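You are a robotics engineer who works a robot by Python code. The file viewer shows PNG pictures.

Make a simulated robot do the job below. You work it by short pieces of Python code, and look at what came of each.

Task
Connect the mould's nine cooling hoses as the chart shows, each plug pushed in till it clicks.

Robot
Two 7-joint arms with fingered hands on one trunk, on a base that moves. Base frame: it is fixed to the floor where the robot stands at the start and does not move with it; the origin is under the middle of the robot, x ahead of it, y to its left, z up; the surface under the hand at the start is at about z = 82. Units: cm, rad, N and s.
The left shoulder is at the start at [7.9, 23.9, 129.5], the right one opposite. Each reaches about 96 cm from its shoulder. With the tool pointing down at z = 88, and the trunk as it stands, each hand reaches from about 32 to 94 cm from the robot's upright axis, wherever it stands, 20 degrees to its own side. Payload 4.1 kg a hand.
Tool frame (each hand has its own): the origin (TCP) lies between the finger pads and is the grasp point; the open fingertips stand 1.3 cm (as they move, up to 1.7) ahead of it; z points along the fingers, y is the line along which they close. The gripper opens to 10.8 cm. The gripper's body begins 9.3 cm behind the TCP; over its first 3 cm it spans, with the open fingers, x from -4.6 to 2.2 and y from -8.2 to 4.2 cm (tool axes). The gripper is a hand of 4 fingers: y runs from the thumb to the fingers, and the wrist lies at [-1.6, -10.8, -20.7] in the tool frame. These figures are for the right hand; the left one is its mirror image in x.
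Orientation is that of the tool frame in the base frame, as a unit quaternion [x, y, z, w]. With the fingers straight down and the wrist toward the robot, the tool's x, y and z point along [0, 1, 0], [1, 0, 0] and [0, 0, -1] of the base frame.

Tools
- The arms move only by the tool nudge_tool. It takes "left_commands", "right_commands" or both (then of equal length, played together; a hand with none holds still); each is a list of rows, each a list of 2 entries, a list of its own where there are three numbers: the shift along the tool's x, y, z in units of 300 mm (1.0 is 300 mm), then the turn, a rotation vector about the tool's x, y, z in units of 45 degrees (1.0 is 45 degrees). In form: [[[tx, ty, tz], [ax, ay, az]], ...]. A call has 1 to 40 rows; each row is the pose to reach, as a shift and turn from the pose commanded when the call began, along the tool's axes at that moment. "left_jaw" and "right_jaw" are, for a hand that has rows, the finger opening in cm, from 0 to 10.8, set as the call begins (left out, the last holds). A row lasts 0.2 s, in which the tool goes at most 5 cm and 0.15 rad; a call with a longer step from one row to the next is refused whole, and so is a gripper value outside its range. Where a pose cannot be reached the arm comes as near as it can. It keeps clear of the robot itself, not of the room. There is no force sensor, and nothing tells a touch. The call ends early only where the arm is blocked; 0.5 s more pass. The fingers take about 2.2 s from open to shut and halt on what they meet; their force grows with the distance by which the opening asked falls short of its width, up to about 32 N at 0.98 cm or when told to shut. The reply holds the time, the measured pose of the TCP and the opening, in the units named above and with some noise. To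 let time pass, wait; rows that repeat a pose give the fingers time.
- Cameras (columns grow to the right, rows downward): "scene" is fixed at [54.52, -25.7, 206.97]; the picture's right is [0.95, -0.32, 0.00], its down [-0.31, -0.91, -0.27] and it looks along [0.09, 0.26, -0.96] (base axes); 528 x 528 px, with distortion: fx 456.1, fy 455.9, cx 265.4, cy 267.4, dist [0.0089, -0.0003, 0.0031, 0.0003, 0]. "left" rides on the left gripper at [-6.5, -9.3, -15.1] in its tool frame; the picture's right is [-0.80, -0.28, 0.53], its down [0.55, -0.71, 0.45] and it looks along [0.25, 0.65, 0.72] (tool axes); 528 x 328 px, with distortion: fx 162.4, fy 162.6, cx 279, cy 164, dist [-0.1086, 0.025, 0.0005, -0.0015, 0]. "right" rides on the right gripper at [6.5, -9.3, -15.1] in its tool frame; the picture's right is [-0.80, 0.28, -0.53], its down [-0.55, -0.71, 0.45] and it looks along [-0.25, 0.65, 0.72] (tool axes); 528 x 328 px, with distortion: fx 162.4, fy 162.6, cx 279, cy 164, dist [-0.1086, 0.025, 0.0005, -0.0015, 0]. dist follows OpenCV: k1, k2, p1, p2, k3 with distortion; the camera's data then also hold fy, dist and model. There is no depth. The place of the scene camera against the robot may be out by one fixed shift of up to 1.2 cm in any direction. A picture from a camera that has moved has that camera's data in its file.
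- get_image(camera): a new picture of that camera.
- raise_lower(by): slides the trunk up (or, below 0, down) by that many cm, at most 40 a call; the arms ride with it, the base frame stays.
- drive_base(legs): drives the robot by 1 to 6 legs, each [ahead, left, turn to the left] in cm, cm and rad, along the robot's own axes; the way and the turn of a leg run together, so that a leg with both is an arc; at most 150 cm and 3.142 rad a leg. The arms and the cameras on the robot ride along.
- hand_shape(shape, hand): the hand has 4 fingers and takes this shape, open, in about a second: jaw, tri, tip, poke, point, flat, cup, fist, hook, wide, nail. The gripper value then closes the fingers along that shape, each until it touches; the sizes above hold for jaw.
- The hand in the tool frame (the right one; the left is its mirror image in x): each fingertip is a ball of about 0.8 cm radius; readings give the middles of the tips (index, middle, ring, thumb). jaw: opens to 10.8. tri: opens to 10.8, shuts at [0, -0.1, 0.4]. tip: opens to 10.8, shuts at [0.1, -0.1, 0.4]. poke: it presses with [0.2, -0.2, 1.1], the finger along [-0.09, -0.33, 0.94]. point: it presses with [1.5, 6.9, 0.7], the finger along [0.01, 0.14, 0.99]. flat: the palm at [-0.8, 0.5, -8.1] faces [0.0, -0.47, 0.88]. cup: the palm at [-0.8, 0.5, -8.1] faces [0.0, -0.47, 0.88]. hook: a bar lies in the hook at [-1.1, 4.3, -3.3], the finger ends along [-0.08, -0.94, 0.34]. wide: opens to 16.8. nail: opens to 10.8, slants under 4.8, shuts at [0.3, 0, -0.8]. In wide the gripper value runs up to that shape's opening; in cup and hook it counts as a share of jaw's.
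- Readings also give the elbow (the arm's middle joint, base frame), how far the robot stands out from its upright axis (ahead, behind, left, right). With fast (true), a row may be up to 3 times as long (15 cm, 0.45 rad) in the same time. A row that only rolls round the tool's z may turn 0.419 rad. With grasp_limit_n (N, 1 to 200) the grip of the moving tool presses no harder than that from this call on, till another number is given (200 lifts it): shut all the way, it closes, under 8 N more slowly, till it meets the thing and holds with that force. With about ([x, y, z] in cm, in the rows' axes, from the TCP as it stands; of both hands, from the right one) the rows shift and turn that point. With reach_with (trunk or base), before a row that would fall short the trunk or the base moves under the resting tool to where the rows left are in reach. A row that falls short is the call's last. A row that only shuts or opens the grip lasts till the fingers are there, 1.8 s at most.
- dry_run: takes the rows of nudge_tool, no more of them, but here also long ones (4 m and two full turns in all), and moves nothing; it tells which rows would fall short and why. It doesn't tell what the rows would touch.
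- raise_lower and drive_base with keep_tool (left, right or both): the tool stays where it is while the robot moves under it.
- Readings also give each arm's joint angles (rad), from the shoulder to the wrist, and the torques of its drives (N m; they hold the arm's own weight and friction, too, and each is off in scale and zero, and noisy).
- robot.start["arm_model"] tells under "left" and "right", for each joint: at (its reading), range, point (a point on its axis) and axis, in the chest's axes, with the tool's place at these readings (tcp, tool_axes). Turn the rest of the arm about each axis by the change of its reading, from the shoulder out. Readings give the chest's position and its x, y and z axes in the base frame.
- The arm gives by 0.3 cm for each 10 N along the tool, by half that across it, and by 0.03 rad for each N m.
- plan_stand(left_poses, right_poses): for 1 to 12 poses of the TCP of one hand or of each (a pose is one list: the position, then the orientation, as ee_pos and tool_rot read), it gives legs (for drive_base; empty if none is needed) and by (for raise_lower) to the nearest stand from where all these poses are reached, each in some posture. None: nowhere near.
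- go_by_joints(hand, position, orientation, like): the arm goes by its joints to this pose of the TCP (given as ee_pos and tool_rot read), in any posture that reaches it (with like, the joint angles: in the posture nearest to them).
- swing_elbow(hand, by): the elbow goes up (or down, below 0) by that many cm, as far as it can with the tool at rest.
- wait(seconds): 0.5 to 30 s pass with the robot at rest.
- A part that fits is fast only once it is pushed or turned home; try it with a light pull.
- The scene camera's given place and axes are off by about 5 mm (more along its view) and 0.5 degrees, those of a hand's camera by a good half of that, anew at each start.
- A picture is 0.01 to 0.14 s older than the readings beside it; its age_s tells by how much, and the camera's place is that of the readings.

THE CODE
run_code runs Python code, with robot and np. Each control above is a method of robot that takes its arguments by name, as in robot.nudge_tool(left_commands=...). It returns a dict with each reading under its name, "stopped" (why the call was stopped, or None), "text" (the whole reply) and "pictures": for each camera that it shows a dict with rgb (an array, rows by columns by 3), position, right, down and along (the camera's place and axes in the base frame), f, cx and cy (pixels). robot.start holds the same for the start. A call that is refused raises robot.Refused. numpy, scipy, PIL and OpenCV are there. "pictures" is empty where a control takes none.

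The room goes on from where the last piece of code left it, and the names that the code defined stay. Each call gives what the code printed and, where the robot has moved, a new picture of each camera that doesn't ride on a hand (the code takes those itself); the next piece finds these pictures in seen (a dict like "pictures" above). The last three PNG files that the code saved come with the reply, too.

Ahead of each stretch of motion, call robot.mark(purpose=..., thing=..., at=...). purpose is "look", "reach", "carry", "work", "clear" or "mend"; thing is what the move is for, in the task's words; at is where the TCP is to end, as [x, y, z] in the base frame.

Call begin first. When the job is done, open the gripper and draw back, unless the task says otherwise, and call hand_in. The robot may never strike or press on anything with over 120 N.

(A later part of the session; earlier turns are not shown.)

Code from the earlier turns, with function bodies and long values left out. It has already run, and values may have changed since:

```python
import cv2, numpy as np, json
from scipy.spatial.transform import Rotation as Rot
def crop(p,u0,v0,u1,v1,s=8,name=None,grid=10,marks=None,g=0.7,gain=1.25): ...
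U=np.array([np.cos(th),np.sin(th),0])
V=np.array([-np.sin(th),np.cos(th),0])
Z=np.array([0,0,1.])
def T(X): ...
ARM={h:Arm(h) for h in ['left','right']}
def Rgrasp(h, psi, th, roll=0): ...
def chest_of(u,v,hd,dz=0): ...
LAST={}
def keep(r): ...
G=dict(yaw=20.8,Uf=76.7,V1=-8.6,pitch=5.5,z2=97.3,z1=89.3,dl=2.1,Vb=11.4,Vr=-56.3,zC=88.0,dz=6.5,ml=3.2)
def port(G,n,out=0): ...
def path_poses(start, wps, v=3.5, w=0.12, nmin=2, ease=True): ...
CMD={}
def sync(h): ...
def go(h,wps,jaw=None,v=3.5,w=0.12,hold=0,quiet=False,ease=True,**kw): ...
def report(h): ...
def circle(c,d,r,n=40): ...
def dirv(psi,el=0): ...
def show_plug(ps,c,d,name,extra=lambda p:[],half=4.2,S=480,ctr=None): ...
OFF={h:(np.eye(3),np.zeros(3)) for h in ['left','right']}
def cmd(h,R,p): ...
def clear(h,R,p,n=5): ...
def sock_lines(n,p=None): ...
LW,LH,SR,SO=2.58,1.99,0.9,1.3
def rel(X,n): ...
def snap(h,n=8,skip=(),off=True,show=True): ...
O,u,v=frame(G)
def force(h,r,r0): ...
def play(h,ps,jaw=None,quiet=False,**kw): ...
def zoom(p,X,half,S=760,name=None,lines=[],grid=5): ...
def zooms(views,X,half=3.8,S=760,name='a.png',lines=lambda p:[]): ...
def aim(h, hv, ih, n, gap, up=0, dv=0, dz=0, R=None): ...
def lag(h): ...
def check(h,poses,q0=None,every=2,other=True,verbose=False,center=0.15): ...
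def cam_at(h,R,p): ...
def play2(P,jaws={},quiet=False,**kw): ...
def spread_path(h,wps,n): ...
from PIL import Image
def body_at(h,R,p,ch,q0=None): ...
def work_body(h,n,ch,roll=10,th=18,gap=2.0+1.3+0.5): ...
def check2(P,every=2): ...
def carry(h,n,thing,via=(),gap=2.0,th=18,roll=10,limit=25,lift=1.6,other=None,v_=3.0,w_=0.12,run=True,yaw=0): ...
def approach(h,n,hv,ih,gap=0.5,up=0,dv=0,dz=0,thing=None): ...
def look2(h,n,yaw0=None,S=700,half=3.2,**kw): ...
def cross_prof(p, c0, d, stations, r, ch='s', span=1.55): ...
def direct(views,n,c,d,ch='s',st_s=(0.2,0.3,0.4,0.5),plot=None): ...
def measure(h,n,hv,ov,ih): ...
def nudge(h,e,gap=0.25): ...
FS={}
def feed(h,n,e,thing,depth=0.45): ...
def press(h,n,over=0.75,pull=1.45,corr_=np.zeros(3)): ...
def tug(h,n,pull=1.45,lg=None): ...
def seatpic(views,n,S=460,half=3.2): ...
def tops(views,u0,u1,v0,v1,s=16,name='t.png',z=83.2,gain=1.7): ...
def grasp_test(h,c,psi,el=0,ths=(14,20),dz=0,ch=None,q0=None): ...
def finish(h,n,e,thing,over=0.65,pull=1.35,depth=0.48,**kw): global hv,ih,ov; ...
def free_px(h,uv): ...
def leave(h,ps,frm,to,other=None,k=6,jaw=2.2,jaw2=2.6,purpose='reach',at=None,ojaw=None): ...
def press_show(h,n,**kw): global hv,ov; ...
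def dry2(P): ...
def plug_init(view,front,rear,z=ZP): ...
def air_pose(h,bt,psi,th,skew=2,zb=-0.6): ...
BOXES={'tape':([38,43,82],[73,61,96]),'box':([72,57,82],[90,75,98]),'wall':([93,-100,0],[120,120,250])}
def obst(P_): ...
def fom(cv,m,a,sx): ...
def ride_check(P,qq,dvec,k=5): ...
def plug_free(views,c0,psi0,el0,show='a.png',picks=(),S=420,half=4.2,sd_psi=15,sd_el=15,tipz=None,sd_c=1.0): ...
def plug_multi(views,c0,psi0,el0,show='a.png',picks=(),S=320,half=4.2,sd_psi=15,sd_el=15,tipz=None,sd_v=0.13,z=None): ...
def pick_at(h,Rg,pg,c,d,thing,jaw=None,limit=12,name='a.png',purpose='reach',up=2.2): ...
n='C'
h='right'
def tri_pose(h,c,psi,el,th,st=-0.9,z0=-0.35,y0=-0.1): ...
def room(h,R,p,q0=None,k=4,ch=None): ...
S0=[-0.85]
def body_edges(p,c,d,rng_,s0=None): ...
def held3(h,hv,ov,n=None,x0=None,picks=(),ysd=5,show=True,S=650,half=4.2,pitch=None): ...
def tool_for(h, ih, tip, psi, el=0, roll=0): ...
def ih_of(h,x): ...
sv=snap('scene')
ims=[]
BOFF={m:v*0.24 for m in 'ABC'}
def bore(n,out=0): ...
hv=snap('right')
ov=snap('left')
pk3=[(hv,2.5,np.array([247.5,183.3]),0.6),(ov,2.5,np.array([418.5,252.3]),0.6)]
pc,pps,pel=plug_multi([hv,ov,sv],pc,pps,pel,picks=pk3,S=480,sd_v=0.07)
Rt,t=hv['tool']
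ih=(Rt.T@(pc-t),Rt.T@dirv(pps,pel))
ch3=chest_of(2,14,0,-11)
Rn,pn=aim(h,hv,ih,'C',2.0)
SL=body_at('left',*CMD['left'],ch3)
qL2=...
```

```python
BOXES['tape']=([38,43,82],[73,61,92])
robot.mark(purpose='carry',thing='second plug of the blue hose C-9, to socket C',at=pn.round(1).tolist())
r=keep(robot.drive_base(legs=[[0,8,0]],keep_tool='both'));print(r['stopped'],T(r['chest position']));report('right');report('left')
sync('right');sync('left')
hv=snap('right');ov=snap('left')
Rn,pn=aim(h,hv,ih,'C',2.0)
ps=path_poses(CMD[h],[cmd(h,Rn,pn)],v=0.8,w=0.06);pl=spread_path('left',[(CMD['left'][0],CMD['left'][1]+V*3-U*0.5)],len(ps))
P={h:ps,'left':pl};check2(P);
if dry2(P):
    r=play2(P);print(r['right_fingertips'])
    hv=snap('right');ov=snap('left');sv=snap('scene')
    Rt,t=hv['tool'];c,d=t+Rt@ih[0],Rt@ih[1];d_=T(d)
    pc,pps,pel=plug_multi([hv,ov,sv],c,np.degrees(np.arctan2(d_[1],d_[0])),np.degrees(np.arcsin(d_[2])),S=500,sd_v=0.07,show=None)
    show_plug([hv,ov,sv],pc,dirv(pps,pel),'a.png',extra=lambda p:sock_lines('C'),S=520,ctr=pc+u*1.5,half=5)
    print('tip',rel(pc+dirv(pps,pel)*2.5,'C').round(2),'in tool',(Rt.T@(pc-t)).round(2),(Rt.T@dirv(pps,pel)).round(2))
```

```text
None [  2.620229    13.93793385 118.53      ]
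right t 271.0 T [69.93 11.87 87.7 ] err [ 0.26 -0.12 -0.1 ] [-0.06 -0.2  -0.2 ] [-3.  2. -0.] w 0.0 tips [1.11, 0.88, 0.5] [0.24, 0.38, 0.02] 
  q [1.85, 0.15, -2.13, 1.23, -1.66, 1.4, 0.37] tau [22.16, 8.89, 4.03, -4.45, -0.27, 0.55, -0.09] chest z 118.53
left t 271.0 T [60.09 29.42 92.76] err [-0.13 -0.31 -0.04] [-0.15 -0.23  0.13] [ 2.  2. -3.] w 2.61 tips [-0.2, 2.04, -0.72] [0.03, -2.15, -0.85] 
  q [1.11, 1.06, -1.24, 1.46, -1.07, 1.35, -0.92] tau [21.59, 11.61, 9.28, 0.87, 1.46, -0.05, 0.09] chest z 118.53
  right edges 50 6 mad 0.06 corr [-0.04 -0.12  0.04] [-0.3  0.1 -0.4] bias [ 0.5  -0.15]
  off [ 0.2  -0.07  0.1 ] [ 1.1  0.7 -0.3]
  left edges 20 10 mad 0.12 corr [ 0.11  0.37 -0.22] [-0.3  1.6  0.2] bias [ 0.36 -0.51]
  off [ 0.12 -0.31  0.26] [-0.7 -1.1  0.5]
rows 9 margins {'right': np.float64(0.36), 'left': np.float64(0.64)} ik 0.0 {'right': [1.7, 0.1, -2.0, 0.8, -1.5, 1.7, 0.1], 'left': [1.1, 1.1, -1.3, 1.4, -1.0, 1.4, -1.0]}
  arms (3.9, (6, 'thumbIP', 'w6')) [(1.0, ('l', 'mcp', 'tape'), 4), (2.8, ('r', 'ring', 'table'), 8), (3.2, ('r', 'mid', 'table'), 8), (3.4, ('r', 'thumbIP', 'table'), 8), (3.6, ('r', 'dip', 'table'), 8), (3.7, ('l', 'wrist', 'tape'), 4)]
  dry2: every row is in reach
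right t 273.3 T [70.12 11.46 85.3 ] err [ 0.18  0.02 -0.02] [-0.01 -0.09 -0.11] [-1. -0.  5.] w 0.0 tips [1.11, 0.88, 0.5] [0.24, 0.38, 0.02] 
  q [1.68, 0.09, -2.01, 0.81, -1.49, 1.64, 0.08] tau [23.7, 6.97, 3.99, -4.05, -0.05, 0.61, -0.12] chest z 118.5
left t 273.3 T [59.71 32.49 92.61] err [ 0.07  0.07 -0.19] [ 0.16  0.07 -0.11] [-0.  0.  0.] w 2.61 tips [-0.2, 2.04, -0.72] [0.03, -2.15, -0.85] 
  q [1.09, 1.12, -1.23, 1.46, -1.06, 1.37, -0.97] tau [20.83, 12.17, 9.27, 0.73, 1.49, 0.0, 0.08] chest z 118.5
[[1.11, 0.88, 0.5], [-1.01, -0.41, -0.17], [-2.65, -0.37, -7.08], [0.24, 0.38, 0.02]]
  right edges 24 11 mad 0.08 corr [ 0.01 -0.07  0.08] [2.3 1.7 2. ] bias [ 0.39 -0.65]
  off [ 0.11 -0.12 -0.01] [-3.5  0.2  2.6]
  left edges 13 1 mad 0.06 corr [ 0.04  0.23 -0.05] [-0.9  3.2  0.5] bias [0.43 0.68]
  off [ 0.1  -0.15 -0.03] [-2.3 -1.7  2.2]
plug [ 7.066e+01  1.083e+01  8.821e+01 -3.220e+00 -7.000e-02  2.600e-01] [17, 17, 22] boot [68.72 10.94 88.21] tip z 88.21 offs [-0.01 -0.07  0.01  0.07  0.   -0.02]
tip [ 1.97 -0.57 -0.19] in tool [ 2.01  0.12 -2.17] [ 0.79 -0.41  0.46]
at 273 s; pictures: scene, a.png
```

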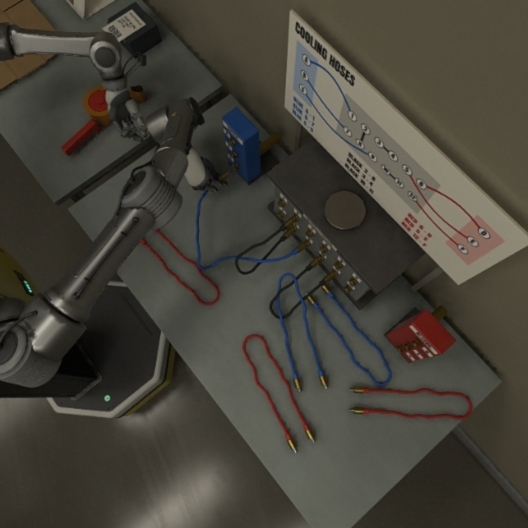

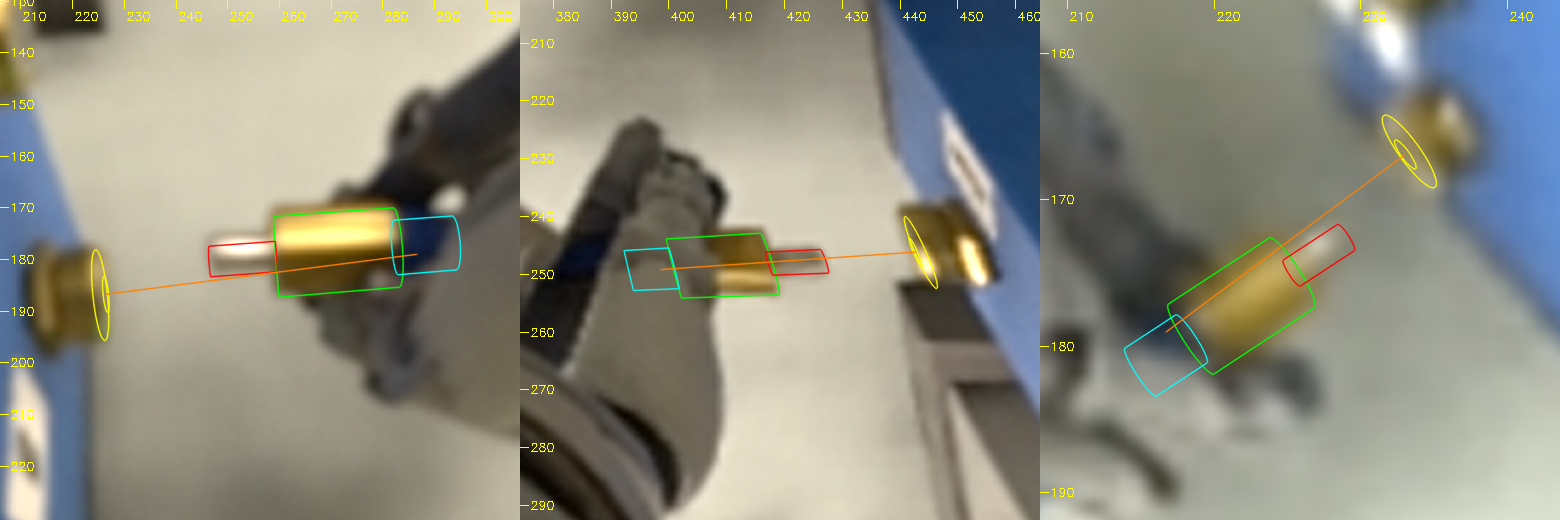

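```python
ih=(Rt.T@(pc-t),Rt.T@dirv(pps,pel))
def look3(h,n,ih,S=560,half=3.4,scene=True,s0=-0.1):
    oh='left' if h=='right' else 'right';hv=snap(h,n=10);ov=snap(oh,n=10);vs=[hv,ov]+([snap('scene')] if scene else [])
    Rt,t=hv['tool'];c,d=t+Rt@ih[0],Rt@ih[1];d_=T(d);S0[0]=s0
    pc,pps,pel=plug_multi(vs,c,np.degrees(np.arctan2(d_[1],d_[0])),np.degrees(np.arcsin(d_[2])),sd_v=0.05,sd_psi=5,sd_el=5,show=None);S0[0]=-0.85
    d=dirv(pps,pel);show_plug(vs,pc,d,'a.png',extra=lambda p:sock_lines(n),S=S,ctr=pc+d*2,half=half)
    ih=(Rt.T@(pc-t),Rt.T@d);print('  tip',rel(pc+d*2.5,n).round(2),'in tool',ih[0].round(2),ih[1].round(2))
    return hv,ov,ih
Rn,p0=aim(h,hv,ih,'C',0.45,R=hv['tool'][0]);Rn=hv['tool'][0];Rn=Rot.from_rotvec(Z*np.radians(1.5)).as_matrix()@Rn;p0=bore('C',0.45)-Rn@(ih[0]+ih[1]*2.5)
r=go(h,[cmd(h,Rn,p0-u*0.6),cmd(h,Rn,p0)],v=0.5,w=0.04,ease=False,quiet=True);print(r['right_fingertips'])
hv,ov,ih=look3(h,n,ih);e=measure(h,n,hv,ov,ih);print(e.round(2))
```

```text
[[1.3, 0.81, 0.56], [-1.09, -0.65, -0.23], [-2.65, -0.37, -7.08], [0.37, 0.51, -0.02]]
  right edges 17 19 mad 0.07 corr [-0.12  0.01  0.13] [ 0.1 -2.3 -0.1] bias [ 0.57 -0.76]
  off [ 0.1  -0.08  0.11] [ 0.3 -1.1  0.2]
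  left edges 13 1 mad 0.07 corr [ 0.03  0.21 -0.05] [-0.9  3.4  0.5] bias [0.43 0.72]
  off [ 0.1  -0.14 -0.04] [-2.4 -1.8  2.2]
plug [72.13 11.65 89.4  -4.9   0.61  0.35] [21, 21, 22] boot [70.19 11.81 89.38] tip z 89.43 offs [ 0.03 -0.08 -0.02  0.06  0.01 -0.03]
  tip [0.5  0.16 1.03] in tool [ 2.3  -0.16 -3.  ] [ 0.81 -0.36  0.46]
   right across [-0.    0.84 -0.55] socket mid 0.0 dia 1.67 step [17. 17.] | plug mid -0.07 dia 1.74 step [20. 17.]
   left across [-0.    0.46 -0.89] socket mid 0.21 dia 1.73 step [13. 17.] | plug mid 0.07 dia 1.69 step [18. 18.]
   direct: tip left,up [0.19 1.2 ]  socket is off the model by [-0.23 -0.35]
[0.5  0.18 1.14]
at 275 s; pictures: scene, a.png
```

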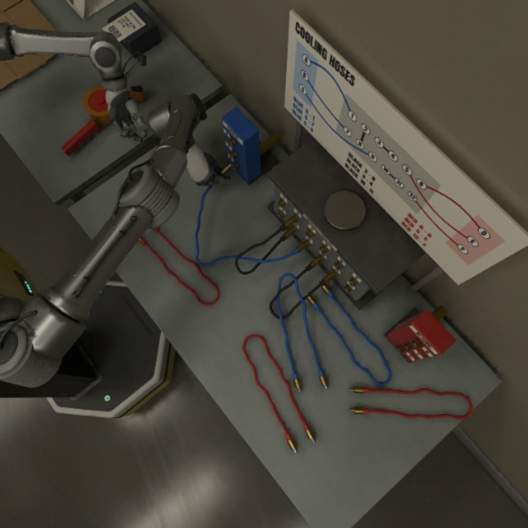

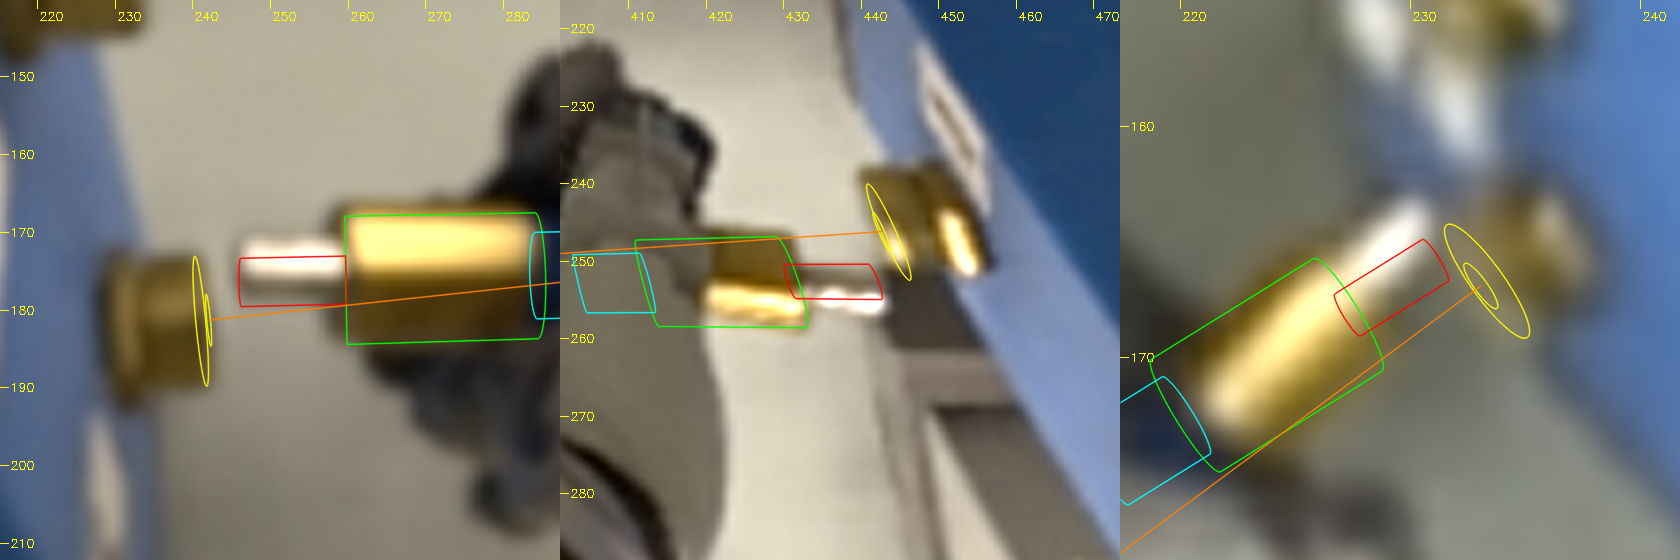

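```python
R_,p_=CMD[h]
r=go(h,[(R_,p_-Z*1.25-v*0.2-u*0.1)],v=0.45,ease=False,quiet=True,jaw=0,grasp_limit_n=6);print(r['time_s'],r['right_fingertips'])
ih=(ih[0],ih[1])
hv,ov,ih=look3(h,n,ih);e=measure(h,n,hv,ov,ih);print(e.round(2))
```

```text
276.7 [[1.12, 0.93, 0.65], [-0.99, -0.32, 0.09], [-2.79, -0.48, -7.12], [0.22, 0.12, 0.08]]
  right edges 21 17 mad 0.12 corr [-0.18 -0.1   0.08] [1.5 0.3 0.8] bias [ 0.44 -0.64]
  off [ 0.1  -0.13  0.06] [ 0.4 -0.4 -1.4]
  left edges 14 1 mad 0.05 corr [ 0.03  0.18 -0.03] [-0.6  3.2  0.8] bias [0.42 0.77]
  off [ 0.1  -0.11 -0.07] [-2.3 -1.9  1.9]
plug [71.93 11.59 88.03 -0.4  -0.98  0.33] [21, 20, 22] boot [69.98 11.6  88.06] tip z 87.99 offs [ 0.01 -0.09 -0.    0.08  0.01 -0.03]
  tip [ 0.69  0.31 -0.41] in tool [ 2.1  -0.29 -3.01] [ 0.77 -0.43  0.47]
   right across [-0.    0.82 -0.57] socket mid -0.02 dia 1.66 step [17. 16.] | plug mid -0.1 dia 1.74 step [20. 13.]
   left across [-0.    0.46 -0.89] socket mid 0.27 dia 1.67 step [10. 16.] | plug mid 0.1 dia 1.68 step [17. 17.]
   direct: tip left,up [ 0.36 -0.2 ]  socket is off the model by [-0.36 -0.48]
[ 0.69  0.34 -0.28]
at 277 s; pictures: scene, a.png
```

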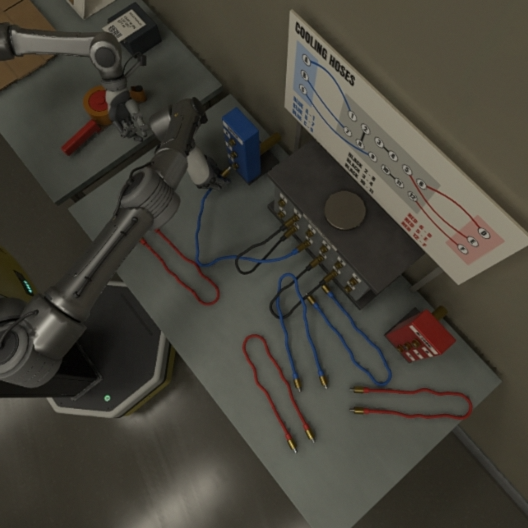

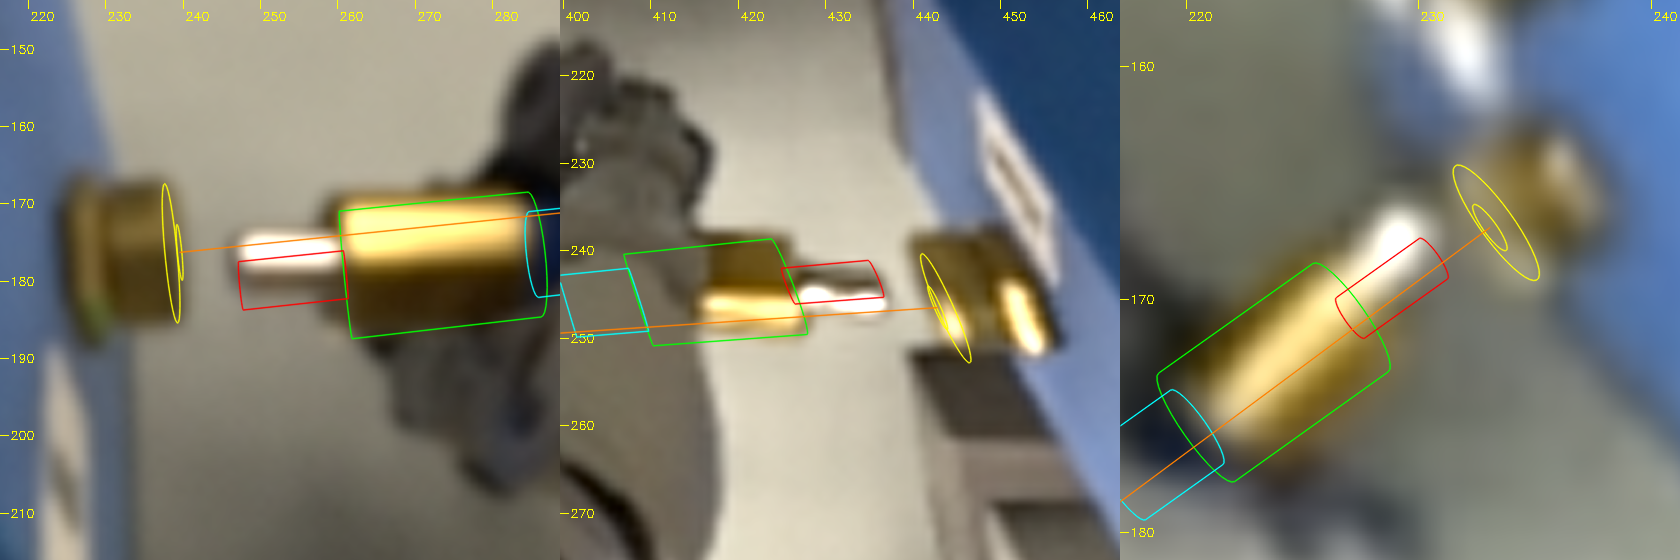

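```python
def retarget(h,n,tip_now,gap,dpsi=0,del_=0,dl=0,dz=0,**kw):
    # tip_now: (gap,left,up) as measured; turn about the tip and bring it onto the axis at 'gap'
    R_,p_=CMD[h];tip=bore(n,tip_now[0])+v*tip_now[1]+Z*tip_now[2]-OFF[h][1]
    Rr=Rot.from_rotvec(Z*np.radians(dpsi)-v*np.radians(del_)).as_matrix()
    new=tip+u*(tip_now[0]-gap)-v*(tip_now[1]-dl)-Z*(tip_now[2]-dz);return Rr@R_,new+Rr@(p_-tip)
Rn,pn=retarget(h,n,(0.69,0.41,0.16),0.4,dpsi=1,del_=-8.5);print(room(h,Rn,pn+u*2.0,k=5))
r=go(h,[(Rn,pn)],v=0.4,w=0.05,ease=False,quiet=True);print(r['time_s'],r['right_fingertips'])
def views3(h,n,half=3.0,S=560,scene=True,ctr=1.2):
    oh='left' if h=='right' else 'right';hv=snap(h,n=10,show=False);ov=snap(oh,n=10,show=False);vs=[hv,ov]+([snap('scene',n=10)] if scene else [])
    for p in vs:
        es,w,xs,p1=cross_prof(p,bore(n),u,(0.2,0.3,0.4,0.5),0.85,'s');ms=(es[0][0]+es[1][0])/2;p['position']=p['position']-w*ms
        print('  ',p['cam'],'across',T(w).round(2),'socket off',round(ms,2),'dia',round(es[1][0]-es[0][0],2))
    def L(p):
        w=np.cross(u,bore(n)-p['position']);w/=np.linalg.norm(w)
        return [(circle(bore(n),u,0.34),(255,255,0))]+[(np.array([bore(n,a)+w*k,bore(n,b)+w*k]),col) for k,a,b,col in [(0.85,-0.6,0,(255,255,0)),(-0.85,-0.6,0,(255,255,0)),(0.3,0,1.8,(255,0,0)),(-0.3,0,1.8,(255,0,0)),(0.8,1.2,4.4,(0,255,0)),(-0.8,1.2,4.4,(0,255,0))]]
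    zooms(vs,bore(n,ctr),half=half,S=S,lines=L);return vs
vs=views3(h,n);hv,ov=vs[:2]
```

```text
(0.29, [(1.0, ('w6', 'supply')), (1.1, ('thumbIP', 'supply')), (1.4, ('thenar', 'supply')), (3.0, ('wrist', 'sC')), (3.1, ('cam', 'supply'))])
277.8 [[1.12, 0.93, 0.65], [-0.94, -0.17, 0.04], [-2.84, -0.53, -6.84], [0.32, 0.07, 0.19]]
  off [-0.05 -0.17  0.11] [1.8 5.7 0.5]
  off [ 0.08  0.04 -0.2 ] [-0.2  0.6  1.2]
   right across [-0.    0.83 -0.56] socket off -0.02 dia 1.66
   left across [-0.    0.45 -0.89] socket off 0.42 dia 1.74
   scene across [-0.    0.91  0.42] socket off -0.05 dia 1.46
at 278 s; pictures: scene, a.png
```

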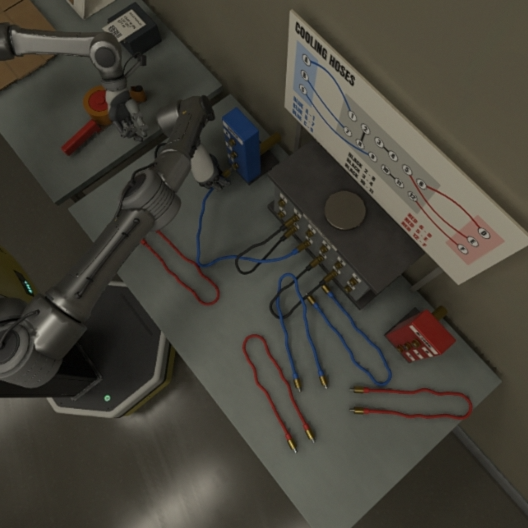

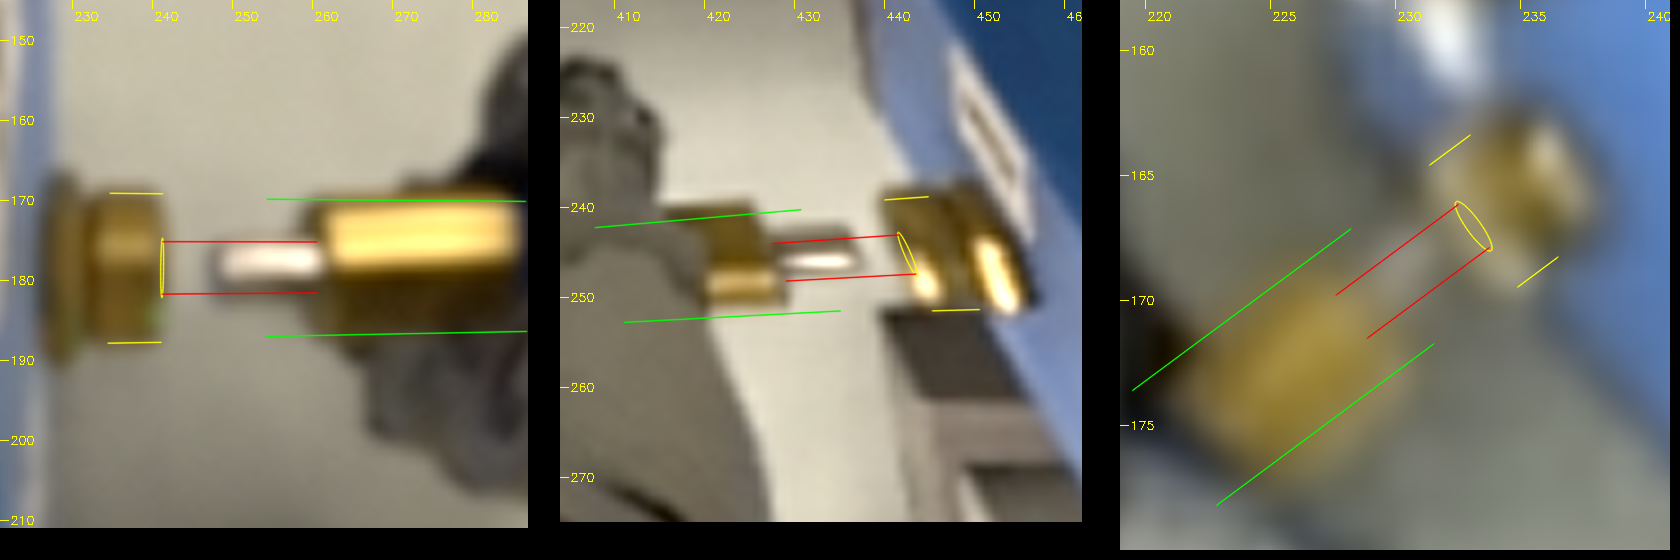

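```python
F=feed(h,n,np.array([0.57,0.07,-0.04]),'second plug of the blue hose C-9, into socket C',depth=0.55)
print(LAST['right_fingertips'])
vs=views3(h,n);hv,ov=vs[:2]
```

```text
feed F [ 4. -0.  1.] lag [-0.15 -0.   -0.11] w 0.0
[[1.12, 0.93, 0.65], [-1.05, 0.01, 0.21], [-2.67, -0.67, -6.61], [0.32, 0.07, 0.19]]
  off [-0.15 -0.18  0.04] [2.8 1.7 2.4]
  off [ 0.08 -0.01 -0.14] [-1.3 -1.1  0.9]
   right across [-0.    0.83 -0.55] socket off -0.0 dia 1.7
   left across [-0.    0.45 -0.89] socket off 0.37 dia 1.75
   scene across [-0.    0.91  0.42] socket off -0.04 dia 1.5
at 279 s; pictures: scene, a.png
```

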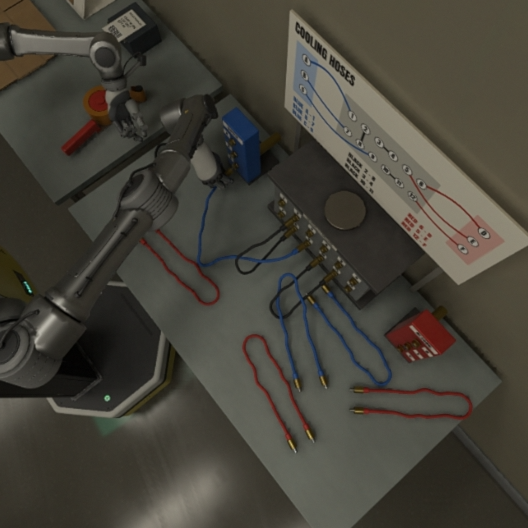

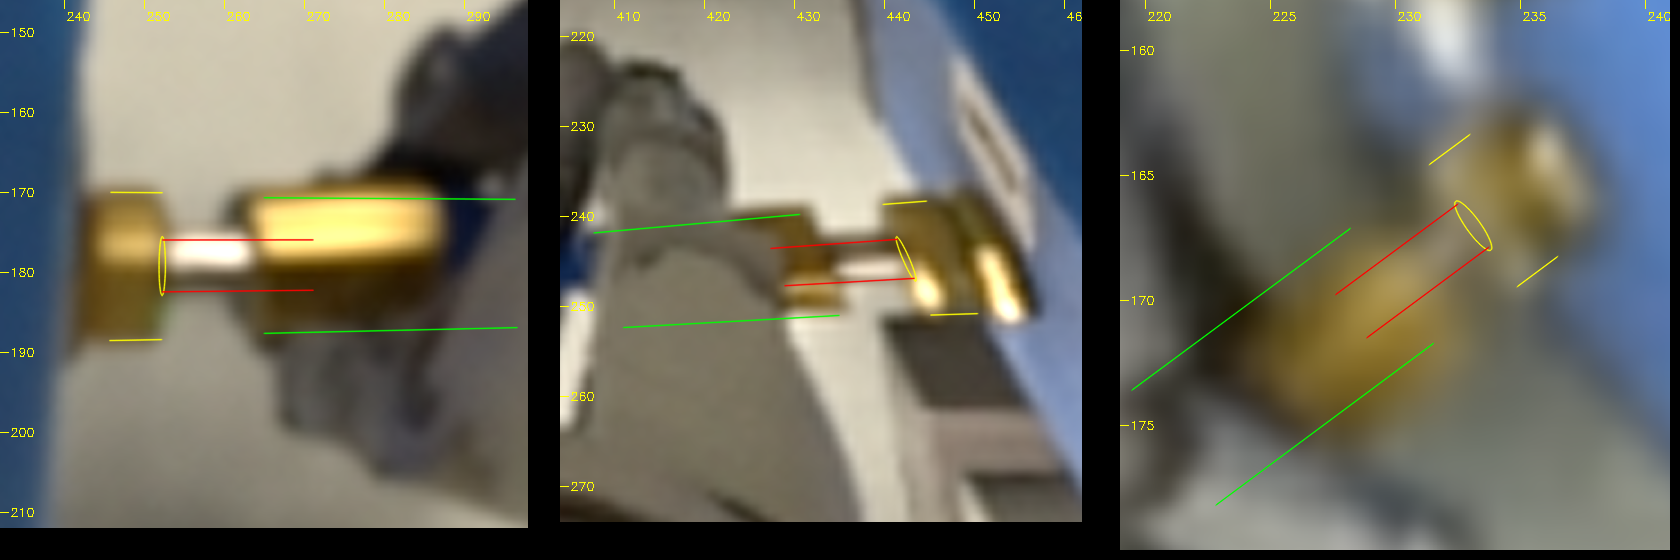

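```python
R_=FS['R'];pb=FS['mouth']+u*1.45+Z*0.05;r0,l0=FS['r0'],FS['l0']
r=go(h,[(R_,pb),(R_,pb+u*0.7)],v=0.35,ease=False,quiet=True,jaw=0,grasp_limit_n=14)
print('press F',force(h,r,r0),'lag',(lag(h)-l0).round(2),r['right_fingertips'])
vs=views3(h,n);hv,ov=vs[:2]
```

```text
press F [ 7.9 -0.1  1.8] lag [-0.11  0.15 -0.11] [[1.12, 0.93, 0.65], [-0.9, -0.32, 0.25], [-2.73, -0.41, -7.08], [0.28, 0.15, 0.16]]
  off [-0.26  0.07 -0.02] [ 3.9  1.8 -1.5]
  off [ 0.07  0.02 -0.09] [-1.3  0.2  1.4]
   right across [-0.    0.83 -0.56] socket off 0.14 dia 1.32
   left across [-0.    0.45 -0.89] socket off 0.38 dia 1.79
   scene across [-0.    0.91  0.42] socket off -0.06 dia 1.52
at 281 s; pictures: scene, a.png
```

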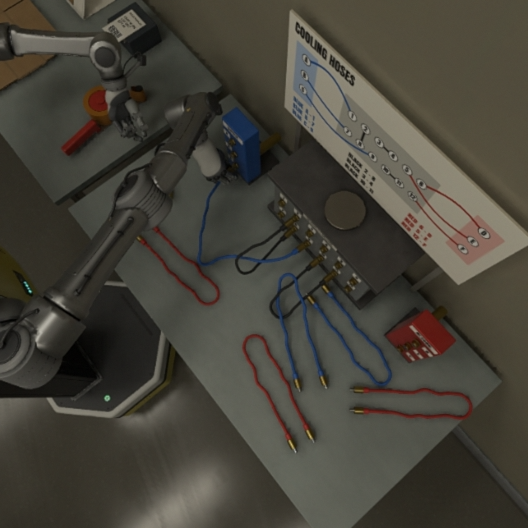

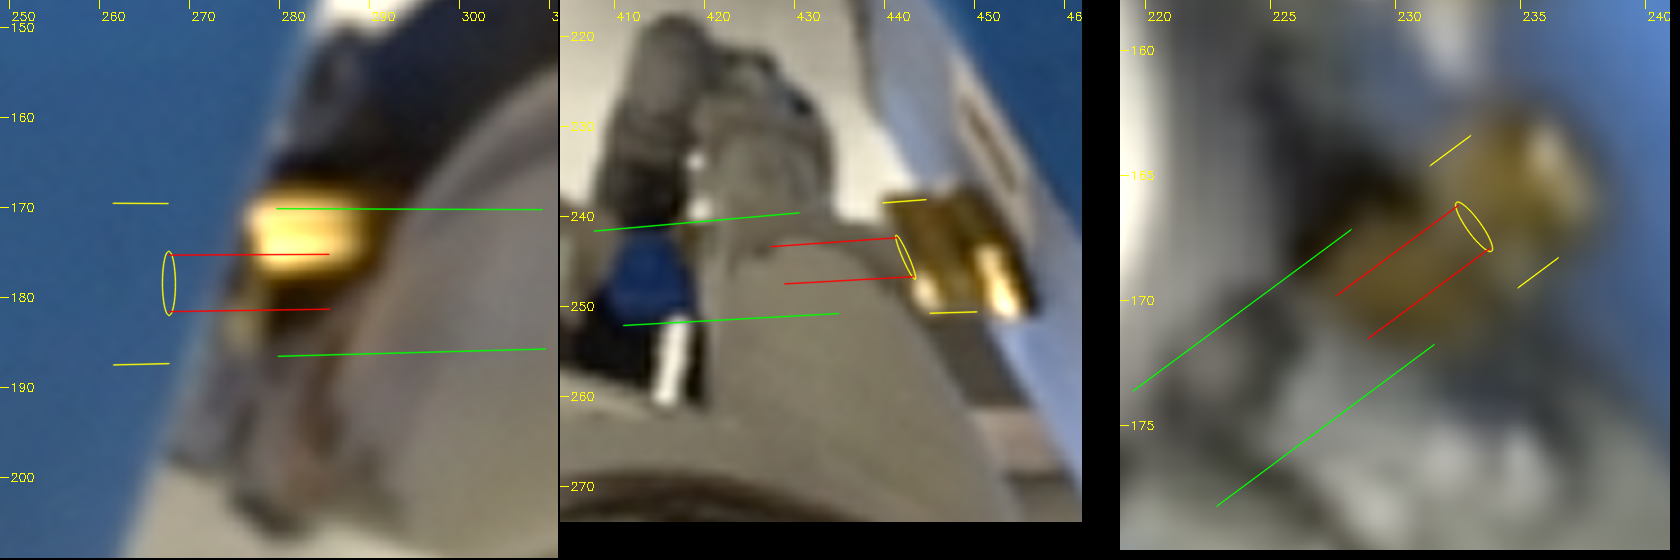

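```python
R_,p_=CMD[h]
robot.mark(purpose='mend',thing='second plug of the blue hose C-9, half in socket C',at=(p_-u*1.2).round(1).tolist())
r=go(h,[(R_,p_-u*1.2)],v=0.4,ease=False,quiet=True,jaw=0.35,grasp_limit_n=14)
print('F',force(h,r,r0),'lag',(lag(h)-l0).round(2),r['right_gripper_width'],r['right_fingertips'])
vs=views3(h,n);hv,ov=vs[:2]
```

```text
F [-0.8 -0.6  0.4] lag [ 0.11  0.01 -0.11] 0.37 [[0.79, 0.99, 0.37], [-0.91, 1.01, 0.52], [-2.72, -0.82, -5.93], [0.12, -1.15, 0.31]]
  off [ 0.03 -0.02  0.13] [ 1.9 -0.3 -0.2]
  off [ 0.11  0.01 -0.14] [-1.2  0.8  1.2]
   right across [-0.    0.83 -0.56] socket off 0.13 dia 1.5
   left across [-0.    0.45 -0.89] socket off 0.4 dia 1.72
   scene across [-0.    0.91  0.42] socket off -0.03 dia 1.45
at 282 s; pictures: scene, a.png
```

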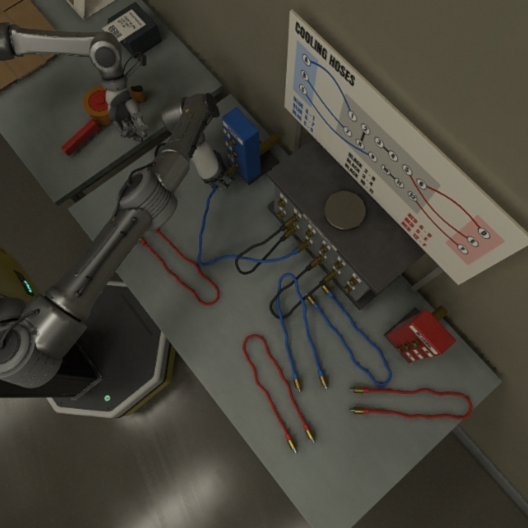

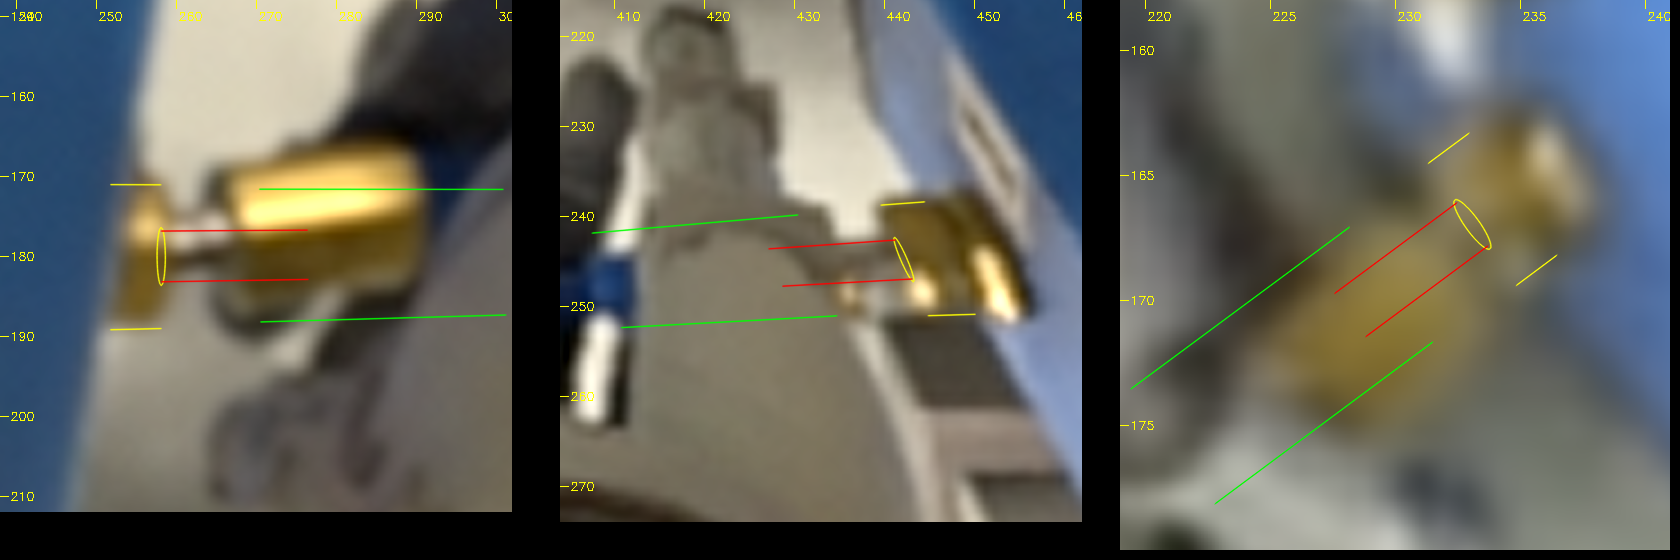

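```python
R_,p_=CMD[h]
r=play(h,[(R_,p_)]+[(R_,p_-R_[:,2]*k-u*0.25*k) for k in (0.4,0.9,1.5,2.1)],jaw=2.6,quiet=True)
print('F',force(h,r,r0),r['right_gripper_width'],r['time_s'])
vs=views3(h,n,half=3.6,ctr=2);hv,ov=vs[:2]
```

```text
F [-0.8 -0.6  0.7] 2.56 284.0
  off [ 0.06 -0.13  0.13] [ 2.9 -0.6  2.1]
  off [ 0.11 -0.13 -0.04] [-2.4 -2.7  2.2]
   right across [-0.    0.86 -0.51] socket off -0.01 dia 1.67
   left across [-0.    0.46 -0.89] socket off 0.24 dia 1.68
   scene across [-0.    0.91  0.42] socket off -0.03 dia 1.47
at 284 s; pictures: scene, a.png
```

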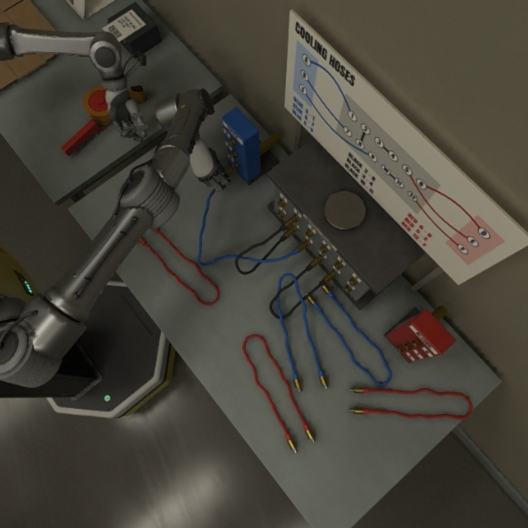

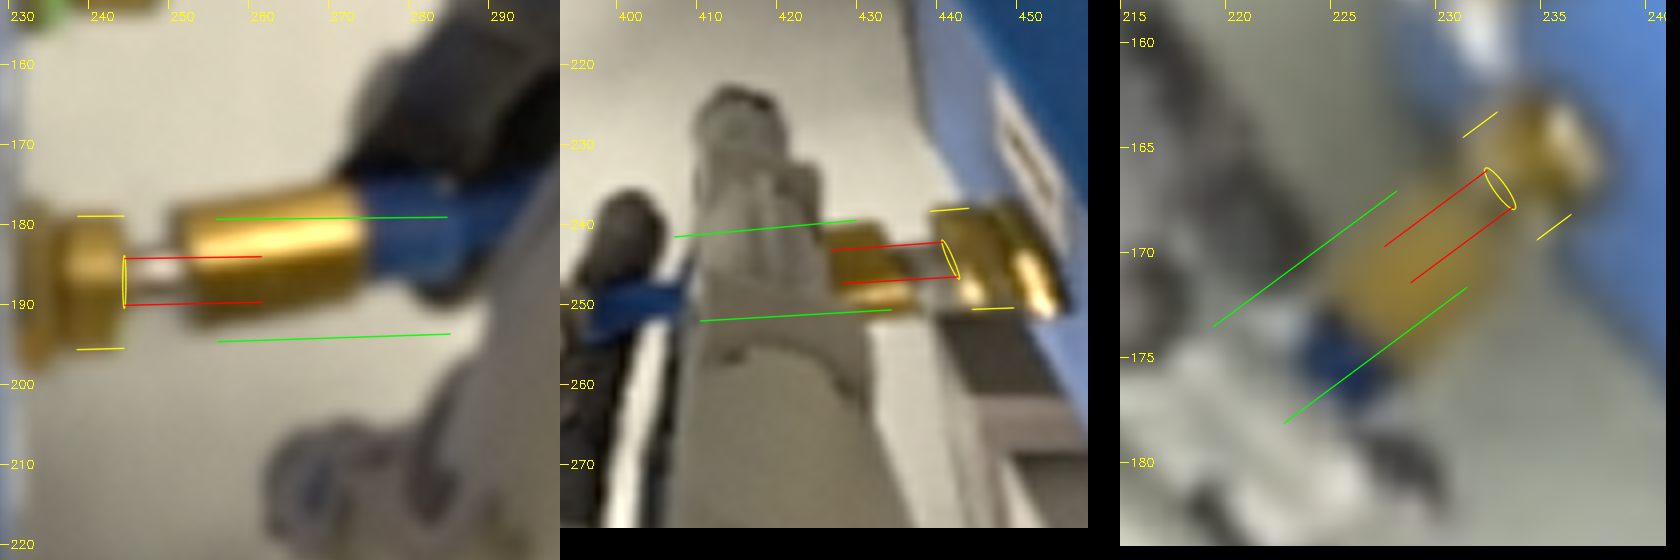

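```python
btC=bore('C',3.72)+v*-0.63+Z*-0.03
Rg=Rgrasp(h,2,17,4);pg=btC-Rg@np.array([0.2,0,-0.55])
hi=cmd(h,Rg,pg-Rg[:,2]*4.6-u*0.8)
print(room(h,Rg,pg),room(h,Rg,pg+u*1.5+v*0.6))
R_,p_=CMD[h]
ps=path_poses(CMD[h],[(R_,p_-R_[:,2]*2.6-u*0.5),hi],v=2.2);check(h,ps,every=1)
robot.mark(purpose='mend',thing='second plug of the blue hose C-9, half in socket C',at=pg.round(1).tolist())
r=play(h,ps,quiet=True)
r=keep(robot.hand_shape(shape='nail',hand='right'))
ps=[CMD[h]]*4+path_poses(CMD[h],[cmd(h,Rg,pg-Rg[:,2]*1.9)],v=0.7)
r=play(h,ps,jaw=2.8)
vs=views3(h,n,half=3.6,ctr=2.5);hv,ov=vs[:2]
```

```text
(0.57, [(3.6, ('cam', 'supply')), (3.7, ('thumbIP', 'sC')), (3.8, ('dip', 'sC')), (3.8, ('w6', 'supply'))]) (0.57, [(2.3, ('dip', 'sC')), (2.6, ('wrist', 'sB')), (2.9, ('thumbIP', 'sC')), (2.9, ('w6', 'supply'))])
rows 8 margin 0.26 ik err 0.0 q end [1.82, 0.35, -1.93, 1.21, -1.57, 1.49, -0.33]
   [(2.7, ('w6', 'supply'), 0), (3.1, ('thumbIP', 'supply'), 0), (3.4, ('thenar', 'supply'), 0), (3.5, ('cam', 'supply'), 0), (4.2, ('bracket', 'supply'), 0), (4.4, ('dip', 'sC'), 0), (4.7, ('wrist', 'sB'), 0)]
right t 291.2 T [70.69 10.61 89.58] err [-0.06 -0.02  0.13] [-0.1  -0.05  0.08] [-1.  2. -3.] w 2.75 tips [0.26, 2.19, -0.69] [0.01, -2.27, -0.97] 
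  q [1.78, 0.32, -1.94, 1.14, -1.59, 1.47, -0.35] tau [23.5, 8.2, 6.03, -3.57, -0.14, 0.24, -0.05] chest z 118.43
  off [-0.02 -0.09  0.04] [ 0.1  3.9 -7.5]
  off [ 0.09 -0.11 -0.08] [-2.3 -3.3  2.6]
   right across [-0.    0.92 -0.39] socket off 0.02 dia 1.64
   left across [-0.    0.46 -0.89] socket off 0.3 dia 1.67
   scene across [-0.    0.91  0.42] socket off -0.06 dia 1.46
at 291 s; pictures: scene, a.png
```

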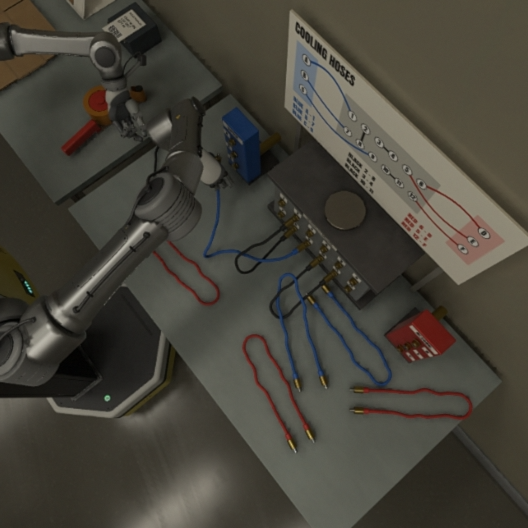

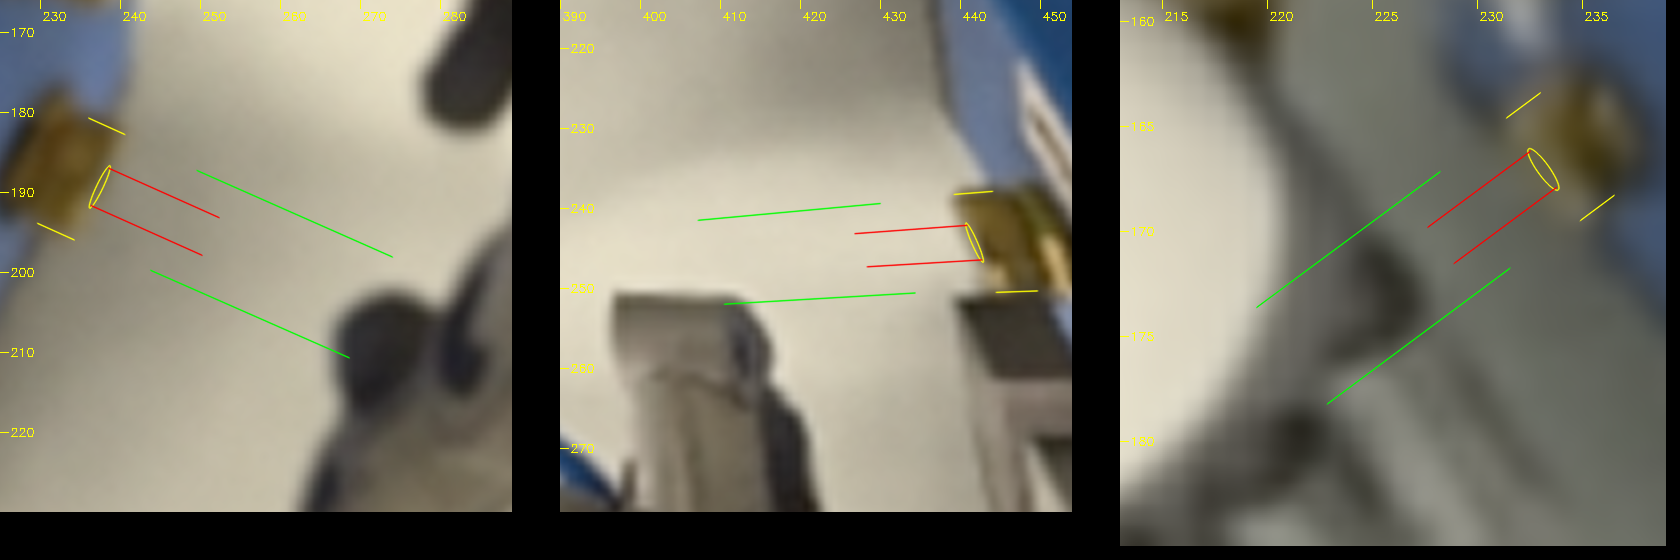

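```python
sv=snap('scene');hv=snap('right');ov=snap('left')
Image.fromarray(np.hstack([crop(sv,150,140,330,320,s=4,gain=1.7,g=0.8),crop(ov,300,188,480,328,s=720/140,gain=1.7,g=0.8)[:720]])).save('b.png')
Image.fromarray(crop(hv,0,0,528,328,s=2.6,gain=1.8,g=0.8)).save('c.png')
```

```text
right edges 20 14 mad 0.1 corr [-0.09 -0.08  0.13] [-2.8  3.2  2.2] bias [ 0.48 -0.63]
  off [-0.01 -0.1   0.04] [-0.1  3.7 -7. ]
  left edges 15 1 mad 0.1 corr [0.   0.17 0.01] [-0.2  4.7  0.9] bias [0.35 0.44]
  off [ 0.1  -0.11 -0.08] [-2.3 -3.4  2.6]
at 291 s; pictures: b.png, c.png
```

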